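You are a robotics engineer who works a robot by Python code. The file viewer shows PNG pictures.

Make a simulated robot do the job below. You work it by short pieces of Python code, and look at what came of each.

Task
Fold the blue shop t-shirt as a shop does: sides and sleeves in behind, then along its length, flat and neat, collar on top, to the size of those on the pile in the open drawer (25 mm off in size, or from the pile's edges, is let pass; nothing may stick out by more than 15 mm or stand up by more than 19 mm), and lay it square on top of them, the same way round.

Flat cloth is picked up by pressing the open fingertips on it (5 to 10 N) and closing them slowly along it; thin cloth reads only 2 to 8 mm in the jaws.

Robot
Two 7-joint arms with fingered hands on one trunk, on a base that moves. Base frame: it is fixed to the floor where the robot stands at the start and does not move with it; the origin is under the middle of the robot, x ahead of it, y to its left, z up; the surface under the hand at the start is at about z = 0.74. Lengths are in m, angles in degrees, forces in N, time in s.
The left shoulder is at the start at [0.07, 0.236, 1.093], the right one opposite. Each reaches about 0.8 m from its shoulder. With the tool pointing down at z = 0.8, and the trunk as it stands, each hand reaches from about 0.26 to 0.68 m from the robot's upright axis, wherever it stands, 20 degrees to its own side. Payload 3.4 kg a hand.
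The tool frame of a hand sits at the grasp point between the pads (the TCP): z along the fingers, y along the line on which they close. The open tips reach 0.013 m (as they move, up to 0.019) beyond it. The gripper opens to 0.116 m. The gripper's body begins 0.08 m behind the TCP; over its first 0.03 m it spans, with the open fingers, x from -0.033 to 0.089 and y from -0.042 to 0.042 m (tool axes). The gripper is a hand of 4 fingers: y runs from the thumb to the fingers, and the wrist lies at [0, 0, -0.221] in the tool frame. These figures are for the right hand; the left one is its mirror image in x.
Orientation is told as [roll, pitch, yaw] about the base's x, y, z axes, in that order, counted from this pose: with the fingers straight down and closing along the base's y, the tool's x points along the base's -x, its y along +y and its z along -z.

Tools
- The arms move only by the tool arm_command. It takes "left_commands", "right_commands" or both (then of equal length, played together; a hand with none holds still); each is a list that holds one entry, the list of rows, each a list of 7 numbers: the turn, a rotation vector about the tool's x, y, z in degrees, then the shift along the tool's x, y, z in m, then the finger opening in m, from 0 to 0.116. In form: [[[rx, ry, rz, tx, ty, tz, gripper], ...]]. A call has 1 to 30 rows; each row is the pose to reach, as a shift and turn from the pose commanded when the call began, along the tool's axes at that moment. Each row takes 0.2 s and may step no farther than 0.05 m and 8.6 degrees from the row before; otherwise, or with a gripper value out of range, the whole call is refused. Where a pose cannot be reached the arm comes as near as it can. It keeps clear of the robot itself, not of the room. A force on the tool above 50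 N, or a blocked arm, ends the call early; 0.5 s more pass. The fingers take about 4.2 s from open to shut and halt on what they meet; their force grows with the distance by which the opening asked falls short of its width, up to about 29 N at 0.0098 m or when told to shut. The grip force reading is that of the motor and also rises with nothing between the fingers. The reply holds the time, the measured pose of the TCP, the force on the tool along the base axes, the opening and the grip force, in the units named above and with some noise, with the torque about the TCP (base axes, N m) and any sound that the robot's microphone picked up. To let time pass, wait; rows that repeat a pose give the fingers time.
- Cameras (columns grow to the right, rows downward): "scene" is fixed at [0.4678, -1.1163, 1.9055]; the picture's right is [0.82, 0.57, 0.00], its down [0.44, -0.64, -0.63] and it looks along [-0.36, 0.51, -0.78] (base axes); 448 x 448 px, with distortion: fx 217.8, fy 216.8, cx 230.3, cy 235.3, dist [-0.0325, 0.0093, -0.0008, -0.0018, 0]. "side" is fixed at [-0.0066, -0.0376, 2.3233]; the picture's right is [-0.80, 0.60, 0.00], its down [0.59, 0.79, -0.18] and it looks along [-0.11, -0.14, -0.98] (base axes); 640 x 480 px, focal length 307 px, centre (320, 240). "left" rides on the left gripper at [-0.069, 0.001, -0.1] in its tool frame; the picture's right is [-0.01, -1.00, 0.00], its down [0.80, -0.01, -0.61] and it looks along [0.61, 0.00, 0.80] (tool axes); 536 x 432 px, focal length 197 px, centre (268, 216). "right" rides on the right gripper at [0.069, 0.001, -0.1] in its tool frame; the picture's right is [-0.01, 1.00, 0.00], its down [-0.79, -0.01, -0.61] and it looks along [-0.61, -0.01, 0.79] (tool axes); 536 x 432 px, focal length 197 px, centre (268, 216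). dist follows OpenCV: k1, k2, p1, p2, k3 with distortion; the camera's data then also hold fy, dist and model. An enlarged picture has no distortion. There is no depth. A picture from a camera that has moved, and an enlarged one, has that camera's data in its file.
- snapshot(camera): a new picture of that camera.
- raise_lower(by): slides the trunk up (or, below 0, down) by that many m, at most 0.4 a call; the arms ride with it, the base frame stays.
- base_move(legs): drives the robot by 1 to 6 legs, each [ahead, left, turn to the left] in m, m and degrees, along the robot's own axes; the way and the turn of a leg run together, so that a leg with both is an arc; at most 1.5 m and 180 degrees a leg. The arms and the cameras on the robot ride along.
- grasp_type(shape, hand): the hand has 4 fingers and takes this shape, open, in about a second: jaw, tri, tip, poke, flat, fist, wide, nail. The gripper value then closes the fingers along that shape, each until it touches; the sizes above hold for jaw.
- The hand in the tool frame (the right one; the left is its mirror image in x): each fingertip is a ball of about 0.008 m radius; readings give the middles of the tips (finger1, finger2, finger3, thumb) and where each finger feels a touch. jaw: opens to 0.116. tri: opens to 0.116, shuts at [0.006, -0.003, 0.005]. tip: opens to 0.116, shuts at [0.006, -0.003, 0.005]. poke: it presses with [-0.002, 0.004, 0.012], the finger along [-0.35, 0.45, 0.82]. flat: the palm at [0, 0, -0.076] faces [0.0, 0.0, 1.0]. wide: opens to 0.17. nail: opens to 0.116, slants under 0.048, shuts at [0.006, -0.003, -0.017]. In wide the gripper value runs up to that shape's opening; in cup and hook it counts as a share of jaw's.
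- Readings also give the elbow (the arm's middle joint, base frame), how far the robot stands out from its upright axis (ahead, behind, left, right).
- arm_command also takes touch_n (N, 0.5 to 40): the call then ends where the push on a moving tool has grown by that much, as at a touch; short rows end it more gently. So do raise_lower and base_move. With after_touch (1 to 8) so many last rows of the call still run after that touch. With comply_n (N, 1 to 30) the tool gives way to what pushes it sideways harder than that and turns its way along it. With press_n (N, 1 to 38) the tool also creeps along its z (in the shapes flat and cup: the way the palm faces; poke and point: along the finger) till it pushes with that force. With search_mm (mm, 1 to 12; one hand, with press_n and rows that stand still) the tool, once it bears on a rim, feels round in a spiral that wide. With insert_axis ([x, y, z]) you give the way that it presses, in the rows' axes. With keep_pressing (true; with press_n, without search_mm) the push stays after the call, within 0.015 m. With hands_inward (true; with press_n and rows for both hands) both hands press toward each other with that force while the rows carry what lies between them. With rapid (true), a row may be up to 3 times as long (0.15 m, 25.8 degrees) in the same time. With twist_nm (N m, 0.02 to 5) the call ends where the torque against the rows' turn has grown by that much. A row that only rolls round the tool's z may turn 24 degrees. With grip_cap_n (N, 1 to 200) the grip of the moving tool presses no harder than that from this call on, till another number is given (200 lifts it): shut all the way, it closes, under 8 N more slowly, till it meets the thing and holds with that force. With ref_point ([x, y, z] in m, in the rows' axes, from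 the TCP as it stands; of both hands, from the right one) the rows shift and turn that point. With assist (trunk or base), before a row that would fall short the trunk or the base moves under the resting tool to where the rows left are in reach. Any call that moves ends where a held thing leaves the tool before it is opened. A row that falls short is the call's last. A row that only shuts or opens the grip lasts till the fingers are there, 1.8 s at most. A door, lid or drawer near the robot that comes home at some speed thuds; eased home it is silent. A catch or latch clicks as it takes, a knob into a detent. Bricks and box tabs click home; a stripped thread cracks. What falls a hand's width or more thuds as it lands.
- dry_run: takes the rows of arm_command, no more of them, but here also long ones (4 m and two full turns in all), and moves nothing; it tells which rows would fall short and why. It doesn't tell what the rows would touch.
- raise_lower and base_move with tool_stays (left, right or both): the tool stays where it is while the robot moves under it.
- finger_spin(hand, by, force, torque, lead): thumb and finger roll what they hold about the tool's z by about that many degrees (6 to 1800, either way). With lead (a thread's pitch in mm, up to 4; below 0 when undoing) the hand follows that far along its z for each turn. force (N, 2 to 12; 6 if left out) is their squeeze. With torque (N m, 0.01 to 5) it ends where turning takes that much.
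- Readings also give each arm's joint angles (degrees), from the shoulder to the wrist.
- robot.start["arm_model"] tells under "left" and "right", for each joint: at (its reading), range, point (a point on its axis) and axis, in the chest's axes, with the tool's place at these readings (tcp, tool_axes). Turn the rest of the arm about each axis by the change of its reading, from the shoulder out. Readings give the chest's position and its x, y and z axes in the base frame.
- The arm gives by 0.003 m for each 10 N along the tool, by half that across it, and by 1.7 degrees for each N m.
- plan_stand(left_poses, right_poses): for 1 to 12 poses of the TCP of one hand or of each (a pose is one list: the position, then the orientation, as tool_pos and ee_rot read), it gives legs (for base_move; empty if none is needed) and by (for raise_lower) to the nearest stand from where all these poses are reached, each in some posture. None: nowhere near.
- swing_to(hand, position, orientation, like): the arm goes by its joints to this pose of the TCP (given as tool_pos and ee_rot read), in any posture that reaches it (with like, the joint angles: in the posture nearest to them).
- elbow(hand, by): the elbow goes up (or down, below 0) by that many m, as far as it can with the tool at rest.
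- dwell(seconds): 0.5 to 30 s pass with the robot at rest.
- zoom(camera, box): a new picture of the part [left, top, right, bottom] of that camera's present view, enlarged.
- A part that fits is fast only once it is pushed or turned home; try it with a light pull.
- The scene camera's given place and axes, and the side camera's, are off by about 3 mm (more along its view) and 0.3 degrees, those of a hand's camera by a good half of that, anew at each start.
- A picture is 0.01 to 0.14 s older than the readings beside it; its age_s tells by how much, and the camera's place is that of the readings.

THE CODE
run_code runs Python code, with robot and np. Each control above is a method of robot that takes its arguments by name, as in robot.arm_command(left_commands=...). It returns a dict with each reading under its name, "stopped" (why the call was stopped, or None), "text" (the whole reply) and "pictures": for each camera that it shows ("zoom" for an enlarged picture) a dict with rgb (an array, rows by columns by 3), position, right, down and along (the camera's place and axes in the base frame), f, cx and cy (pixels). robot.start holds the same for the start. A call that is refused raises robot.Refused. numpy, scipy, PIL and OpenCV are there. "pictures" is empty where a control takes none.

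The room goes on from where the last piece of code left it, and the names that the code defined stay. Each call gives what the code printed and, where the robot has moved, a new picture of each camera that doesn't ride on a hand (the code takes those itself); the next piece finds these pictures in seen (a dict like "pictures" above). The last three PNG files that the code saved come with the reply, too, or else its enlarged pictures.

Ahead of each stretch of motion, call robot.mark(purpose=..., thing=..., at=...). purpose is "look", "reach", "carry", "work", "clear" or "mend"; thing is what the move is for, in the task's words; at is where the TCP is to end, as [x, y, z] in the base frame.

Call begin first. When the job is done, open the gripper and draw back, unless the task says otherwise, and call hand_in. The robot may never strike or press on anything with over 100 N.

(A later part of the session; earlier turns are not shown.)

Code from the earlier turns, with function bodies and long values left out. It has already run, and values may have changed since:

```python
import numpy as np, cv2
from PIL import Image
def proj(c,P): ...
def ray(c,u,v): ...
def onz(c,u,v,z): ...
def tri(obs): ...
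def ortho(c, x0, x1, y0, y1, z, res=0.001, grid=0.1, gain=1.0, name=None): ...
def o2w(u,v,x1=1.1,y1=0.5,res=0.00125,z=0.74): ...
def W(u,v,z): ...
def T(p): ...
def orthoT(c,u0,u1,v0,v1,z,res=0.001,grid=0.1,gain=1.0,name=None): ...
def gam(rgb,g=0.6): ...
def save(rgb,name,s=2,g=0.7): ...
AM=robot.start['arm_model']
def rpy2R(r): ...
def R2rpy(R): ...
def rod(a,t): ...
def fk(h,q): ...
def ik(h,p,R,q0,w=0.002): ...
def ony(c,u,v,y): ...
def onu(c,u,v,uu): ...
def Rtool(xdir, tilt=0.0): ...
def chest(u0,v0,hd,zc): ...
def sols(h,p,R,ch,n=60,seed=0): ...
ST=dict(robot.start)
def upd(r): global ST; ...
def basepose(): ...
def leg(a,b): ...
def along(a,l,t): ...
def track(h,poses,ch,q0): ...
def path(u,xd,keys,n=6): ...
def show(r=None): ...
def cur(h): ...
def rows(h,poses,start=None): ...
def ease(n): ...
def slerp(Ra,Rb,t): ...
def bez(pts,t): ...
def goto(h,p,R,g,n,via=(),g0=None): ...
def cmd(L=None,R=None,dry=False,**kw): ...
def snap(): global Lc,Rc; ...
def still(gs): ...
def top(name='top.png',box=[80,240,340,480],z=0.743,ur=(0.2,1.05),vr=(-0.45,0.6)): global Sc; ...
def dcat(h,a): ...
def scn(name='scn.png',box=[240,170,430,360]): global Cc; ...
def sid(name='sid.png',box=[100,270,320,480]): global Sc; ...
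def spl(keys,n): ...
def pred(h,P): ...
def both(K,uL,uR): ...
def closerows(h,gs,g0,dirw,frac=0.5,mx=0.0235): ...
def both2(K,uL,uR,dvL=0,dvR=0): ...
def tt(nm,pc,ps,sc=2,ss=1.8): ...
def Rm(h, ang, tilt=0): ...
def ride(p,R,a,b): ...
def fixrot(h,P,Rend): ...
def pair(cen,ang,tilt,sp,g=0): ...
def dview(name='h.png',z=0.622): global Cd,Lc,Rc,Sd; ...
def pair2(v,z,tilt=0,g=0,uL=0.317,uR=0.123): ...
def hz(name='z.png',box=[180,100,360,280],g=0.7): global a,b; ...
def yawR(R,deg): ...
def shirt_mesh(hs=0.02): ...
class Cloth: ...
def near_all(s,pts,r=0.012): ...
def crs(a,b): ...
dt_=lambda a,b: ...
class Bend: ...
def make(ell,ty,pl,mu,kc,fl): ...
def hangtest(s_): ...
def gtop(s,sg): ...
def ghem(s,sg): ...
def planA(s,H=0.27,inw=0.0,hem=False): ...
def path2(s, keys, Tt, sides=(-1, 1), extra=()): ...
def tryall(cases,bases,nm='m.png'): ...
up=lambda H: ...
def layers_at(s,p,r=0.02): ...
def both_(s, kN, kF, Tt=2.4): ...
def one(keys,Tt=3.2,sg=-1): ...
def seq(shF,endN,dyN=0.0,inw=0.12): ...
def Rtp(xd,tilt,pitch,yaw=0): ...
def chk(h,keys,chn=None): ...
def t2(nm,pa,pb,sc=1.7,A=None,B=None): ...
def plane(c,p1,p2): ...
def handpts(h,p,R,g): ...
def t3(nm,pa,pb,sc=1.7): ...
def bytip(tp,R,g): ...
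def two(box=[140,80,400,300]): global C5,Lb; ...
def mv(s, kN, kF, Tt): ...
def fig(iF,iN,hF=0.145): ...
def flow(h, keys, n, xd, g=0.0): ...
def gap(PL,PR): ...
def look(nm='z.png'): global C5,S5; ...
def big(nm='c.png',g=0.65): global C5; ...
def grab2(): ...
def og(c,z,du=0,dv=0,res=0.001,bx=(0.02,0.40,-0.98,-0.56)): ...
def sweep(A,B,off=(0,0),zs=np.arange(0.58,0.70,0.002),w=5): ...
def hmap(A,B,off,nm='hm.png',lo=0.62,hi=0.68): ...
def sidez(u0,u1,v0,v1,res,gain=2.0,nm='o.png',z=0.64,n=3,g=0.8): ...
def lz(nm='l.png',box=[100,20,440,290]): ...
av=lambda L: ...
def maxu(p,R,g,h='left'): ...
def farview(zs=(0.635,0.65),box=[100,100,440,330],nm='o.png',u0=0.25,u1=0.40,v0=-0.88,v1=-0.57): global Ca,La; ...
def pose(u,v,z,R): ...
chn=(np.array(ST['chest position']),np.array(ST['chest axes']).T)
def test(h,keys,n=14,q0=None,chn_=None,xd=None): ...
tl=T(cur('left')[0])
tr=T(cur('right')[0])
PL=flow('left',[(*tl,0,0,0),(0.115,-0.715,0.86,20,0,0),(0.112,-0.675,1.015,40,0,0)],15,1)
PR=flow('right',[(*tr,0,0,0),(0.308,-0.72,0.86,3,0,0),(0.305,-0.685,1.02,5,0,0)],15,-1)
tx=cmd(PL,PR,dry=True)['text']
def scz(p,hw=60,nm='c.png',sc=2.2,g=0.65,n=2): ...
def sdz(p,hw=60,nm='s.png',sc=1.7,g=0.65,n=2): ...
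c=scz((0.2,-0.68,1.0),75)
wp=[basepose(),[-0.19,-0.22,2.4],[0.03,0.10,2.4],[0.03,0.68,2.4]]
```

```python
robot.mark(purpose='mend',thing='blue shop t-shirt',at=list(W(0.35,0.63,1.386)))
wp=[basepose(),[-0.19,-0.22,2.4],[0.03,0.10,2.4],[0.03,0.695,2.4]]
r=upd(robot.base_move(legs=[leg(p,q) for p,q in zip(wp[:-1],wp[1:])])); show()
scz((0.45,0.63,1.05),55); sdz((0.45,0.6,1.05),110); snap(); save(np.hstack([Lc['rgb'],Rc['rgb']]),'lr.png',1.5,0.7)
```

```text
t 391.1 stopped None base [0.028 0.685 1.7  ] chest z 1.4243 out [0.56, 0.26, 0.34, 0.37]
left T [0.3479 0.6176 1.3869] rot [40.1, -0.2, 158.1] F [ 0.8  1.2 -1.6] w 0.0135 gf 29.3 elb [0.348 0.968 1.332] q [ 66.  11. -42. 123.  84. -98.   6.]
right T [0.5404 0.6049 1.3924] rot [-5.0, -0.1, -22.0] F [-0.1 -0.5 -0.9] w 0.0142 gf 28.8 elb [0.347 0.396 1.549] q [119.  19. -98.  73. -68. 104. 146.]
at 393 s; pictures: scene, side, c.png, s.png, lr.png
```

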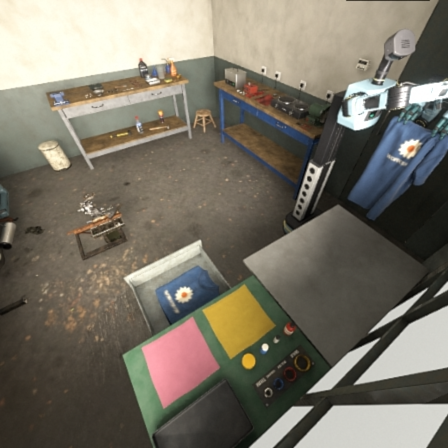

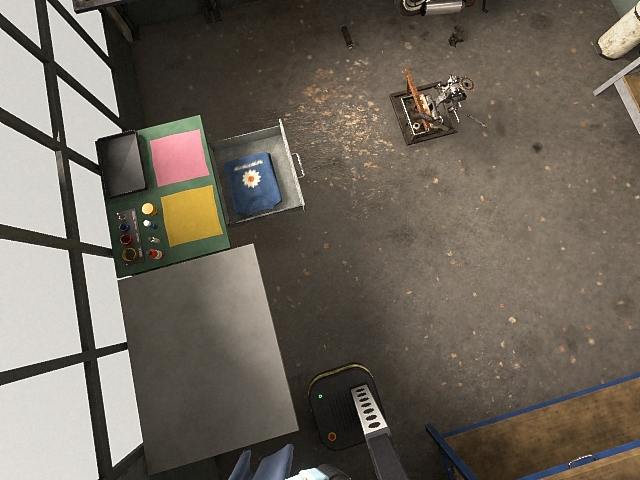

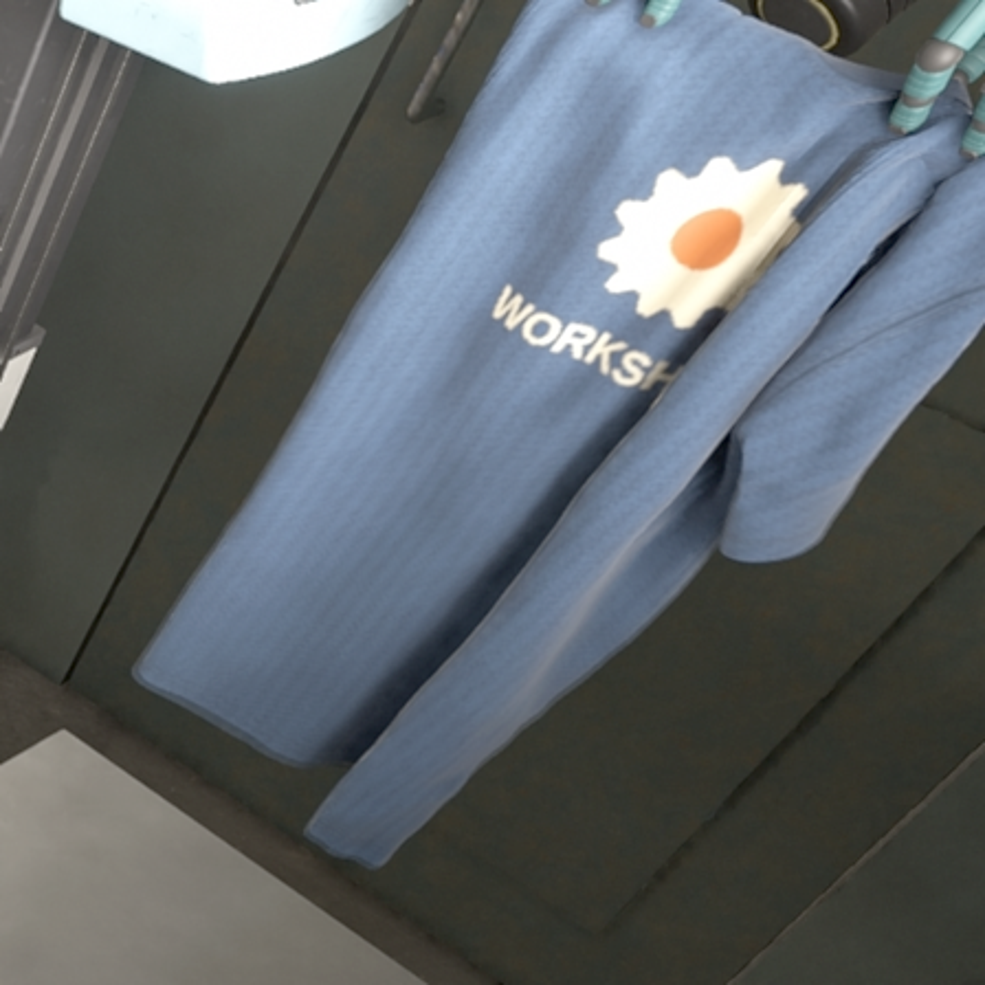

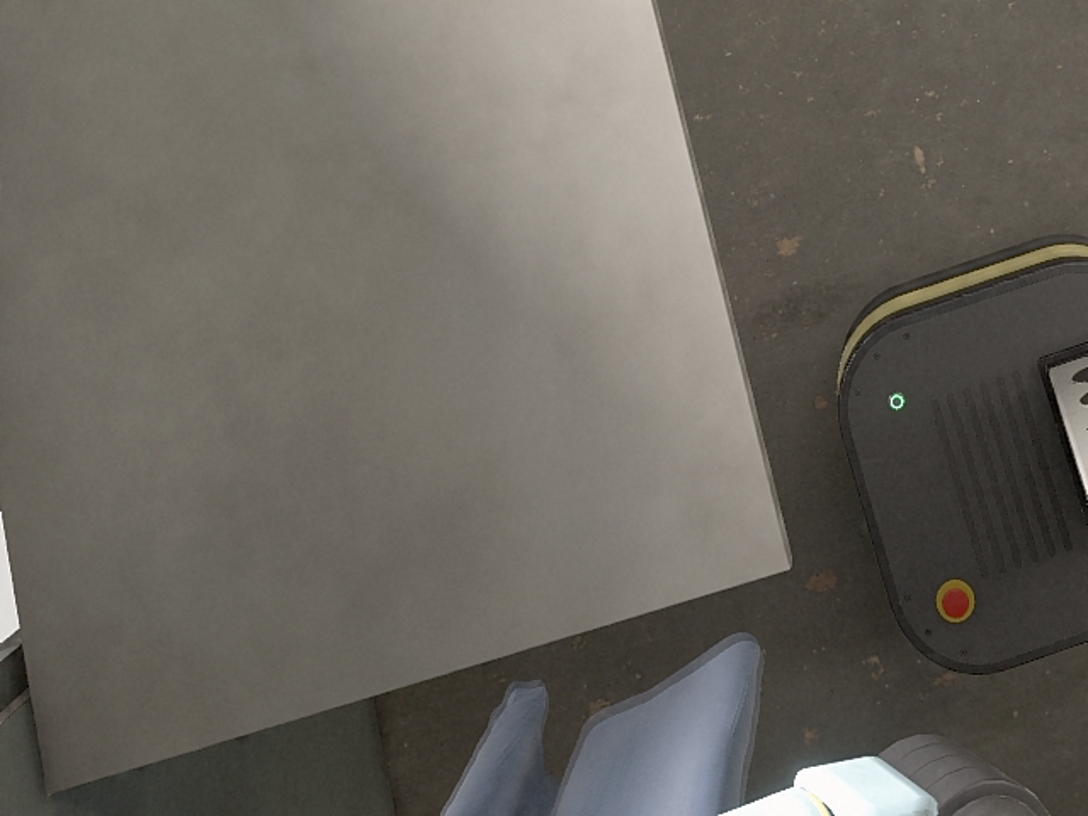

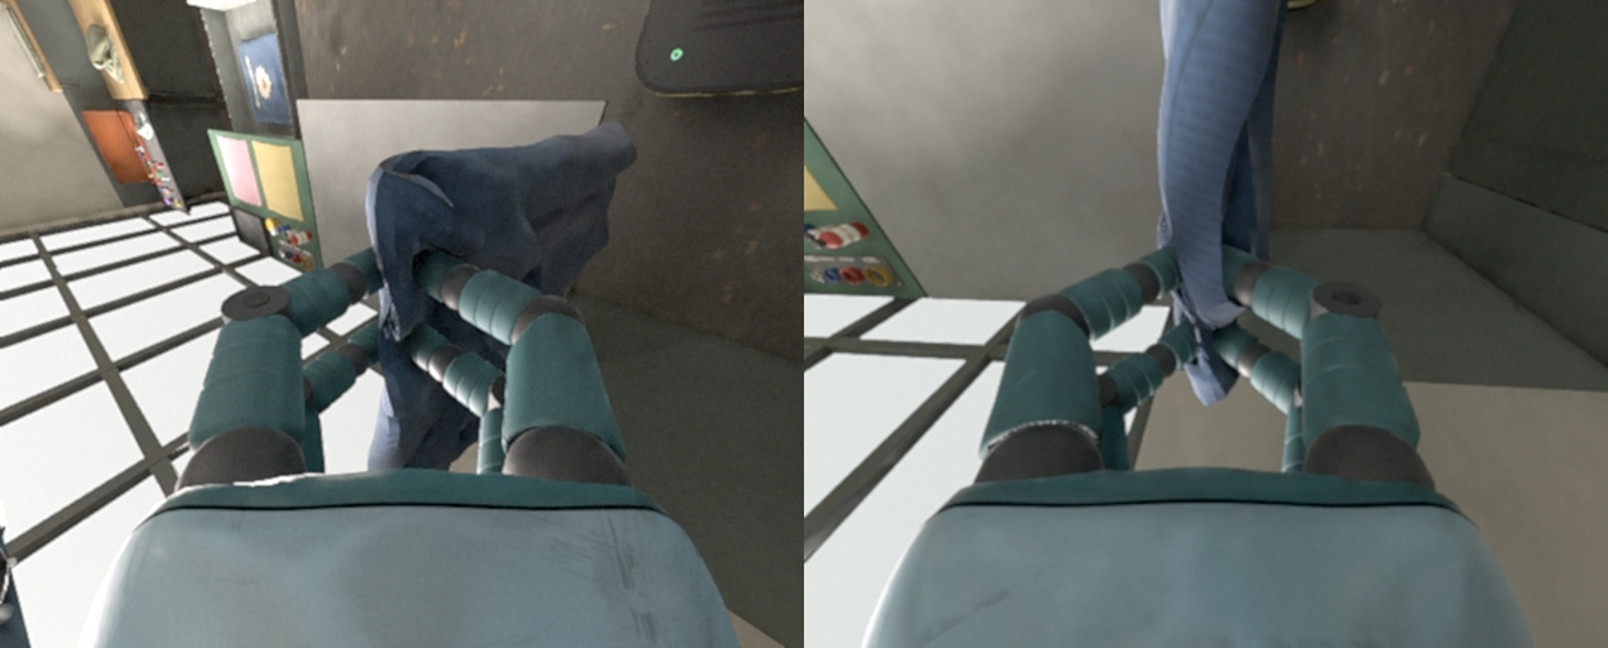

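```python
robot.mark(purpose='mend',thing='blue shop t-shirt',at=list(W(0.36,0.62,0.88)))
r=upd(robot.raise_lower(by=-0.30))
tl=T(cur('left')[0]); tr=T(cur('right')[0])
PL=flow('left',[(*tl,40,0,-0.6),(0.375,0.622,0.88,0,0,0)],13,1)
PR=flow('right',[(*tr,5,0,-0.7),(0.568,0.620,0.882,0,0,0)],13,-1)
tx=cmd(PL,PR,dry=True)['text']; print(tx[:100],min(gap(PL,PR))); assert tx.startswith('every row')
r=cmd(PL,PR); show()
scz((0.45,0.6,0.7),55); snap(); save(np.hstack([Lc['rgb'],Rc['rgb']]),'lr.png',1.5,0.6); sdz((0.45,0.55,0.75),90)
```

```text
every row is in reach
left fingertips at the last pose, as now bent (base frame): [[0.554, 0.442, 0. 0.048
t 400.5 stopped None base [0.028 0.685 1.8  ] chest z 1.1246 out [0.58, 0.26, 0.3, 0.38]
left T [0.375 0.622 0.88 ] rot [-0.1, 0.1, 158.7] F [ 0.2  0.4 -0.4] w 0.0132 gf 28.9 elb [0.36  0.924 1.061] q [ 76.   4. -82. 101.  77. -99.   3.]
right T [0.5678 0.6193 0.8816] rot [-0.1, 0.0, -21.4] F [ 0.3 -1.2 -0.1] w 0.0142 gf 29.5 elb [0.374 0.387 1.155] q [  98.   21. -106.   78.  -80.   80.  146.]
at 401 s; pictures: scene, side, c.png, lr.png, s.png
```

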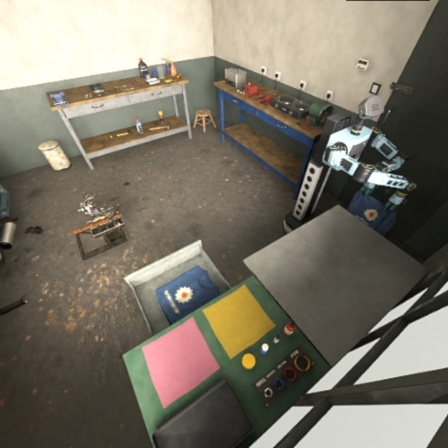

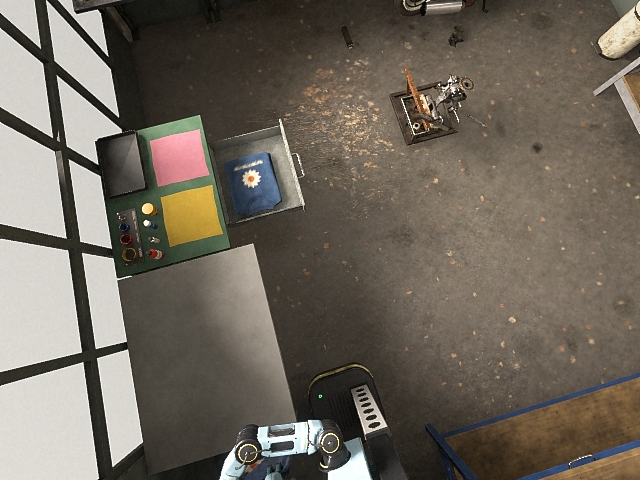

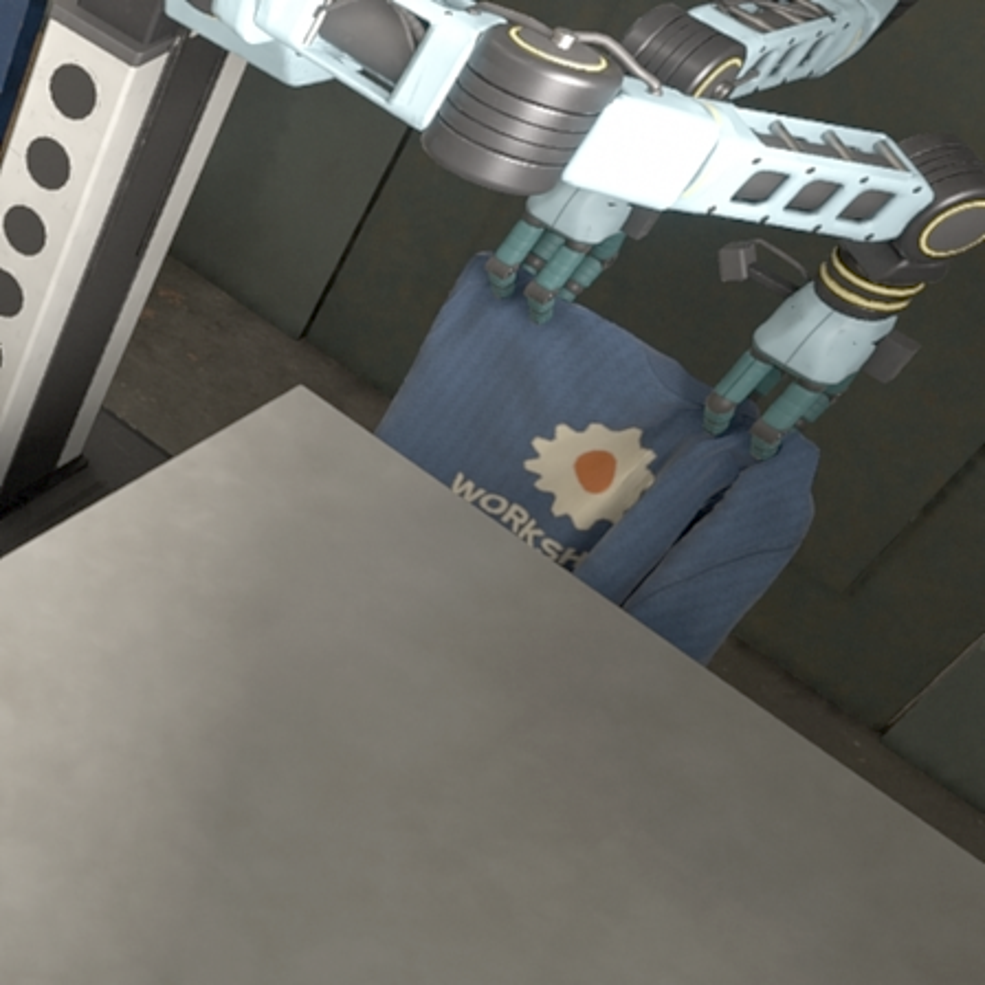

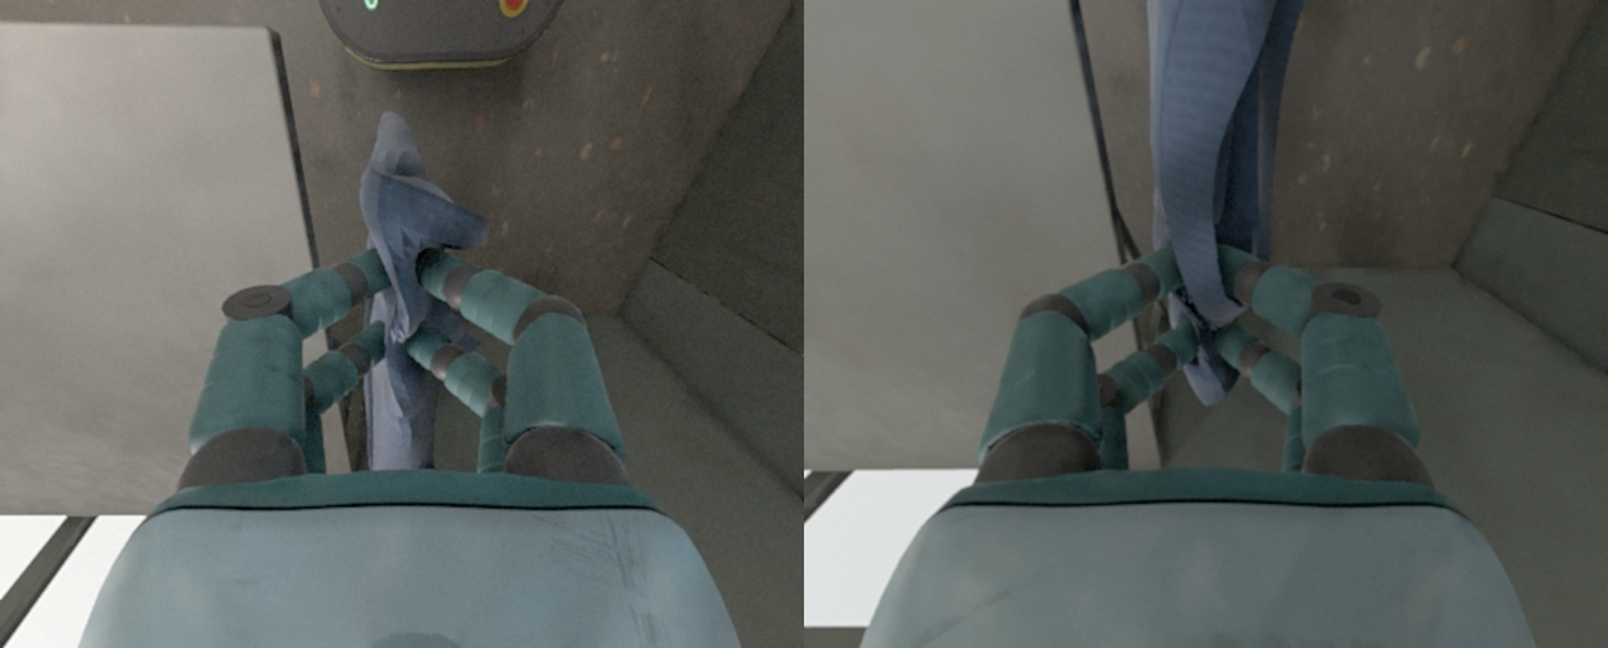

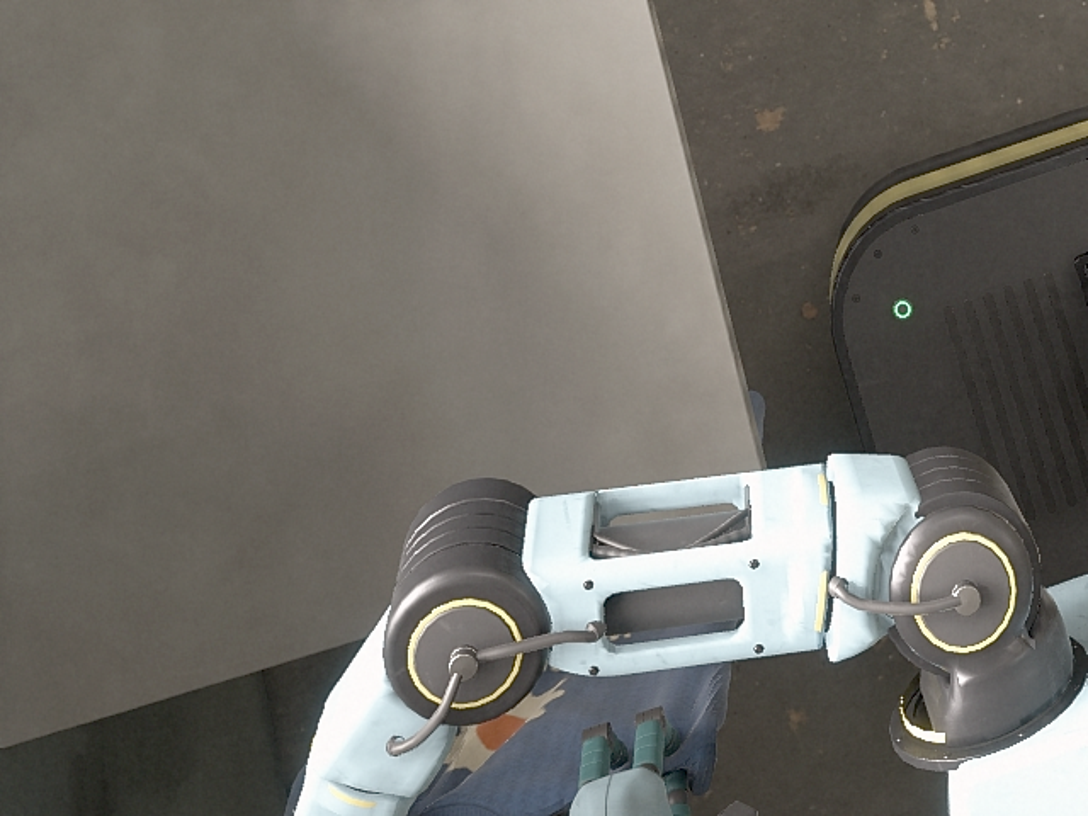

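```python
robot.mark(purpose='mend',thing='blue shop t-shirt',at=list(W(0.435,-0.15,0.88)))
wp=[basepose(),[0.088,0.655,1.8],[0.088,-0.085,1.8]]
r=upd(robot.base_move(legs=[leg(p,q) for p,q in zip(wp[:-1],wp[1:])])); show()
def tview(u0=0.25,u1=1.0,v0=-0.40,v1=0.55,z=0.743,res=0.0009,nm='o.png',gain=1.25,g=0.75,n=2):
    global St,Ct
    out=[]
    for cam,(Wd_,Hd_) in (('side',(640,480)),('scene',(448,448))):
        P_=proj(seen[cam],np.array([W(a,b,z) for a in (u0,u1) for b in (v0,v1)])); bx=[max(0,int(P_[:,0].min()-1)),max(0,int(P_[:,1].min()-1)),min(Wd_,int(P_[:,0].max()+2)),min(Hd_,int(P_[:,1].max()+2))]
        c=av([robot.zoom(camera=cam,box=bx)['pictures']['zoom'] for _ in range(n)]); out.append(c)
    St,Ct=out
    ims=[orthoT(dict(c,rgb=(255*(c['rgb']/255)**g).astype(np.uint8)),u0,u1,v0,v1,z,res=res,grid=0.05,gain=gain) for c in out]
    Image.fromarray(np.hstack(ims) if ims[0].shape[1]<1.2*ims[0].shape[0] else np.vstack(ims)).save(nm)
tview(u1=0.85); scz((0.55,0.1,0.76),55); snap(); save(np.hstack([Lc['rgb'],Rc['rgb']]),'lr.png',1.5,0.6)
```

```text
t 406.3 stopped None base [ 0.09  -0.068  2.   ] chest z 1.1246 out [0.58, 0.26, 0.3, 0.38]
left T [ 0.4359 -0.1328  0.8801] rot [0.0, 0.1, 158.7] F [ 0.4  0.4 -0.2] w 0.0132 gf 28.5 elb [0.422 0.169 1.06 ] q [ 76.   4. -82. 101.  77. -99.   3.]
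right T [ 0.629  -0.1352  0.8818] rot [-0.1, 0.0, -21.3] F [-0.4 -0.5 -0.5] w 0.0142 gf 28.5 elb [ 0.435 -0.368  1.155] q [  98.   21. -106.   78.  -80.   80.  146.]
at 407 s; pictures: scene, side, o.png, c.png, lr.png
```

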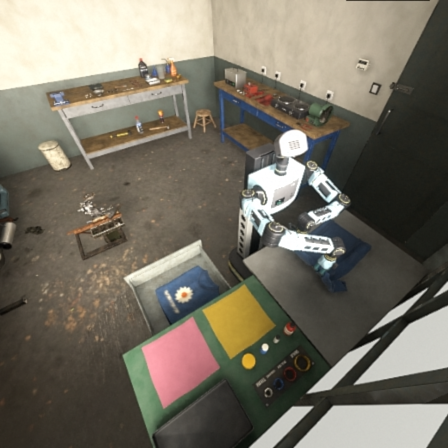

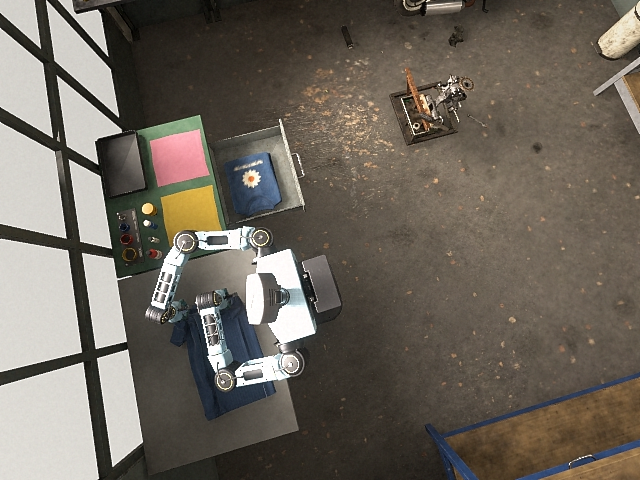

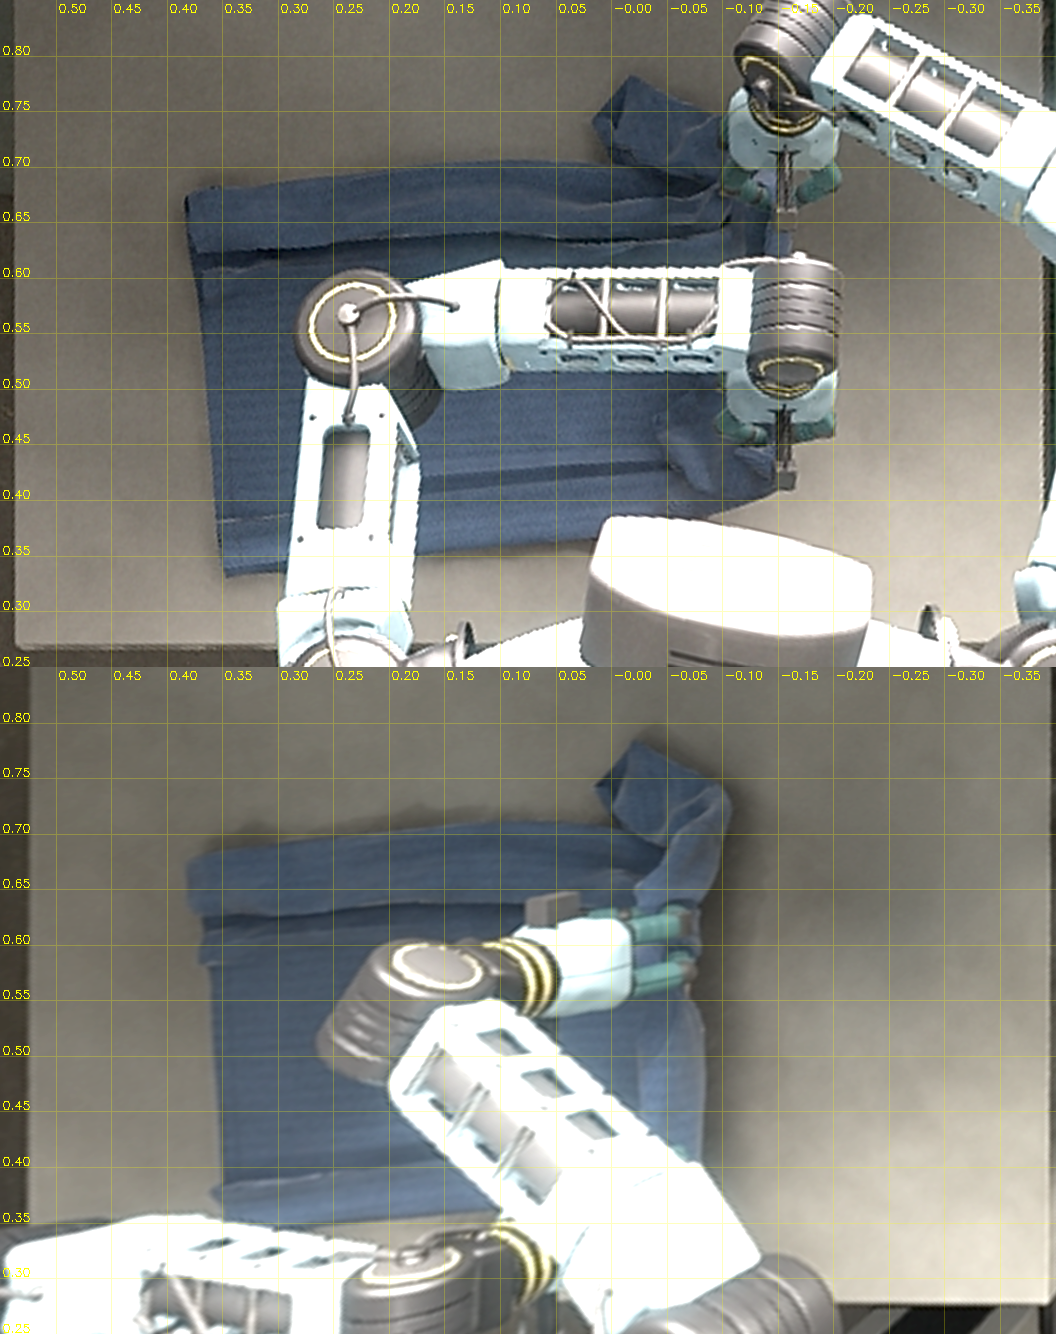

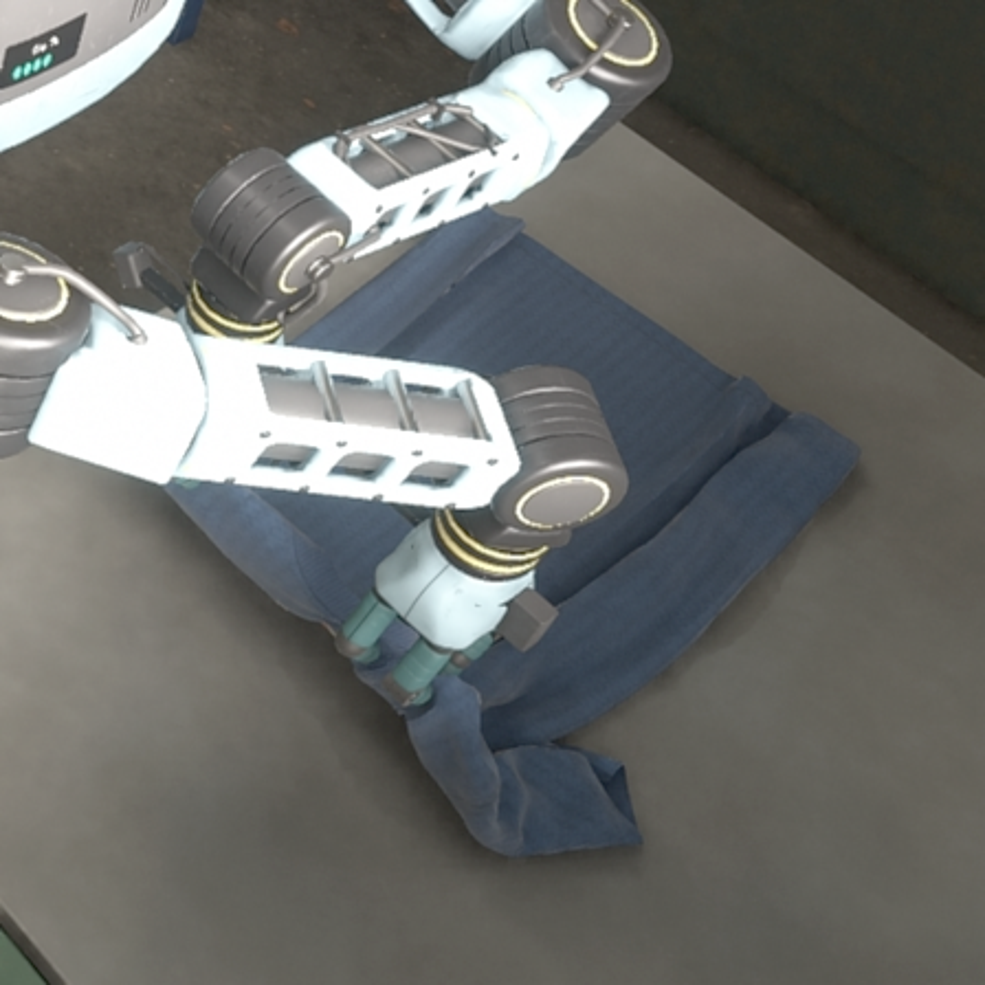

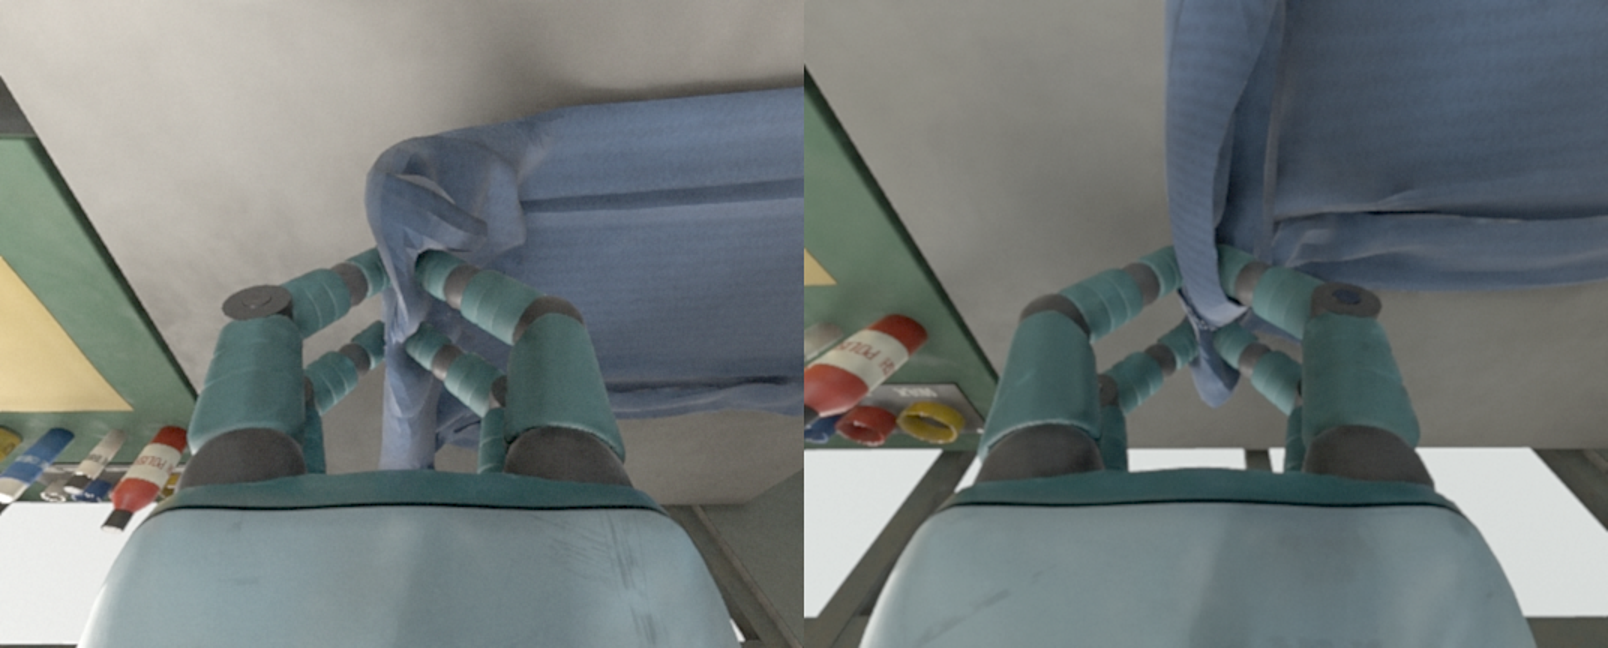

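```python
robot.mark(purpose='mend',thing='blue shop t-shirt',at=list(W(0.44,-0.235,0.762)))
tl=T(cur('left')[0]); tr=T(cur('right')[0])
kL=[(*tl,0,0,0),(0.438,-0.185,0.835,-6,0,0),(0.44,-0.222,0.785,-13,0,0),(0.44,-0.235,0.763,-16,0,0)]
kR=[(*tr,0,0,0),(0.632,-0.187,0.835,-6,0,0),(0.636,-0.224,0.785,-13,0,0),(0.637,-0.237,0.763,-16,0,0)]
PL=flow('left',kL,11,1); PR=flow('right',kR,11,-1)
for i,g_ in enumerate([0.022,0.028,0.034,0.04,0.046,0.052]):
    PL.append((W(0.44,-0.235-0.003*(i+1),0.763),Rtp(1,-16+2*(i+1),0),g_)); PR.append((W(0.637,-0.237-0.003*(i+1),0.763),Rtp(-1,-16+2*(i+1),0),g_))
tx=cmd(PL,PR,dry=True)['text']; print(tx[:300],min(gap(PL,PR))); pred('left',PL); pred('right',PR)
if tx.startswith('every row'):
    r=cmd(PL,PR); show()
    tview(u1=0.85); scz((0.55,-0.1,0.76),45); snap(); save(np.hstack([Lc['rgb'],Rc['rgb']]),'lr.png',1.5,0.6)
```

```text
left hand would fall short: row 6, 7, 8, 9, 10, 11, 12, 13, 14, 15, 16, 17 (row 6: the arm would meet the robot's body; short by 0.005 m and 1.0 degrees; no clear posture reaches the last pose from here; it does with the base -0.071 m ahead and -0.071 to the left; it does with the tool turned by [-1 0.048
left elbow u max 0.421 err 0.0075 last q [ 62. -23. -90.  61.  62. -88.  -7.] [0.372 0.044 1.013]
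right elbow u max 0.433 err 0.0 last q [  86.   37. -110.   77.  -84.   65.  130.] [ 0.408 -0.436  1.099]
at 407 s; pictures: scene, side
```

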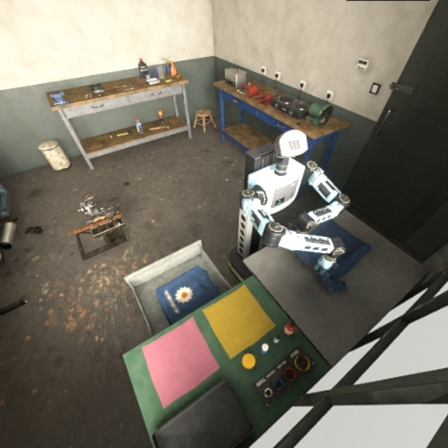

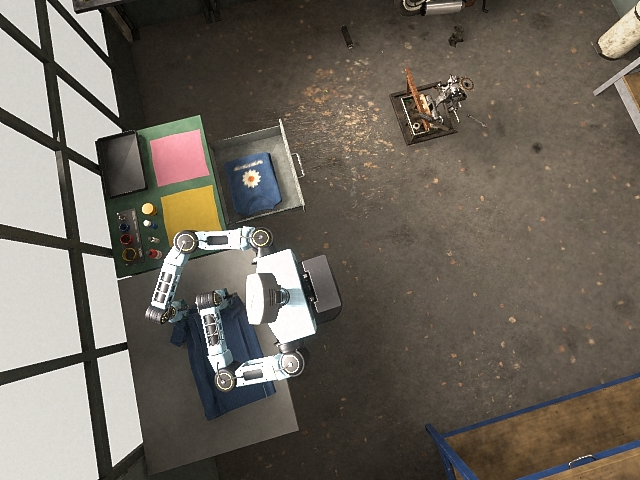

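```python
b=basepose(); r=upd(robot.base_move(legs=[leg(b,[b[0],b[1]-0.13,b[2]])],tool_stays='both')); show()
tl=T(cur('left')[0]); tr=T(cur('right')[0])
kL[0]=(*tl,0,0,0); kR[0]=(*tr,0,0,0)
PL=flow('left',kL,11,1); PR=flow('right',kR,11,-1)
for i,g_ in enumerate([0.022,0.028,0.034,0.04,0.046,0.052]):
    PL.append((W(0.44,-0.235-0.003*(i+1),0.763),Rtp(1,-16+2*(i+1),0),g_)); PR.append((W(0.637,-0.237-0.003*(i+1),0.763),Rtp(-1,-16+2*(i+1),0),g_))
tx=cmd(PL,PR,dry=True)['text']; print(tx[:300],min(gap(PL,PR)))
if tx.startswith('every row'):
    r=cmd(PL,PR); show()
    tview(u1=0.85); scz((0.55,-0.1,0.76),45); snap(); save(np.hstack([Lc['rgb'],Rc['rgb']]),'lr.png',1.5,0.6)
```

```text
t 409.9 stopped None base [ 0.091 -0.2    1.8  ] chest z 1.1246 out [0.59, 0.26, 0.42, 0.29]
left T [ 0.4363 -0.1358  0.8805] rot [0.0, 0.2, 158.7] F [-0.1  0.4 -0.1] w 0.0132 gf 28.6 elb [0.389 0.161 1.058] q [  73.   31.  -79.  123.   79. -100.   -3.]
right T [ 0.6295 -0.1379  0.8819] rot [-0.2, 0.0, -21.3] F [-0.1 -0.8  0.1] w 0.0142 gf 29.2 elb [ 0.437 -0.375  1.139] q [  94.   -5. -103.   51.  -78.   82.  147.]
every row is in reach
left fingertips at the last pose, as now bent (base frame): [[0.298, -0.396, 0.761], [0.333, -0.411, 0.76], [0.339, -0.395, 0.762], [0.305, -0.38, 0.762]]
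right fingertips at the last pose, as now bent (base frame): [[0.485, -0.457, 0.761], [0.522, -0.467, 0.761], [0.516, -0.48 0.048
t 414.6 stopped None base [ 0.092 -0.199  1.8  ] chest z 1.1246 out [0.59, 0.26, 0.3, 0.36]
left T [ 0.4402 -0.2528  0.7627] rot [-4.2, -0.1, 158.7] F [-0.3  0.5  0. ] w 0.0515 gf 0.0 elb [0.403 0.034 1.009] q [ 65.   4. -92.  93.  65. -92.  -2.]
right T [ 0.6368 -0.2558  0.7633] rot [4.1, 0.0, -21.4] F [ 0.6 -0.5  0.5] w 0.0515 gf 0.1 elb [ 0.439 -0.481  1.09 ] q [  84.   17. -108.   68.  -85.   66.  142.]
at 415 s; pictures: scene, side, o.png, c.png, lr.png
```

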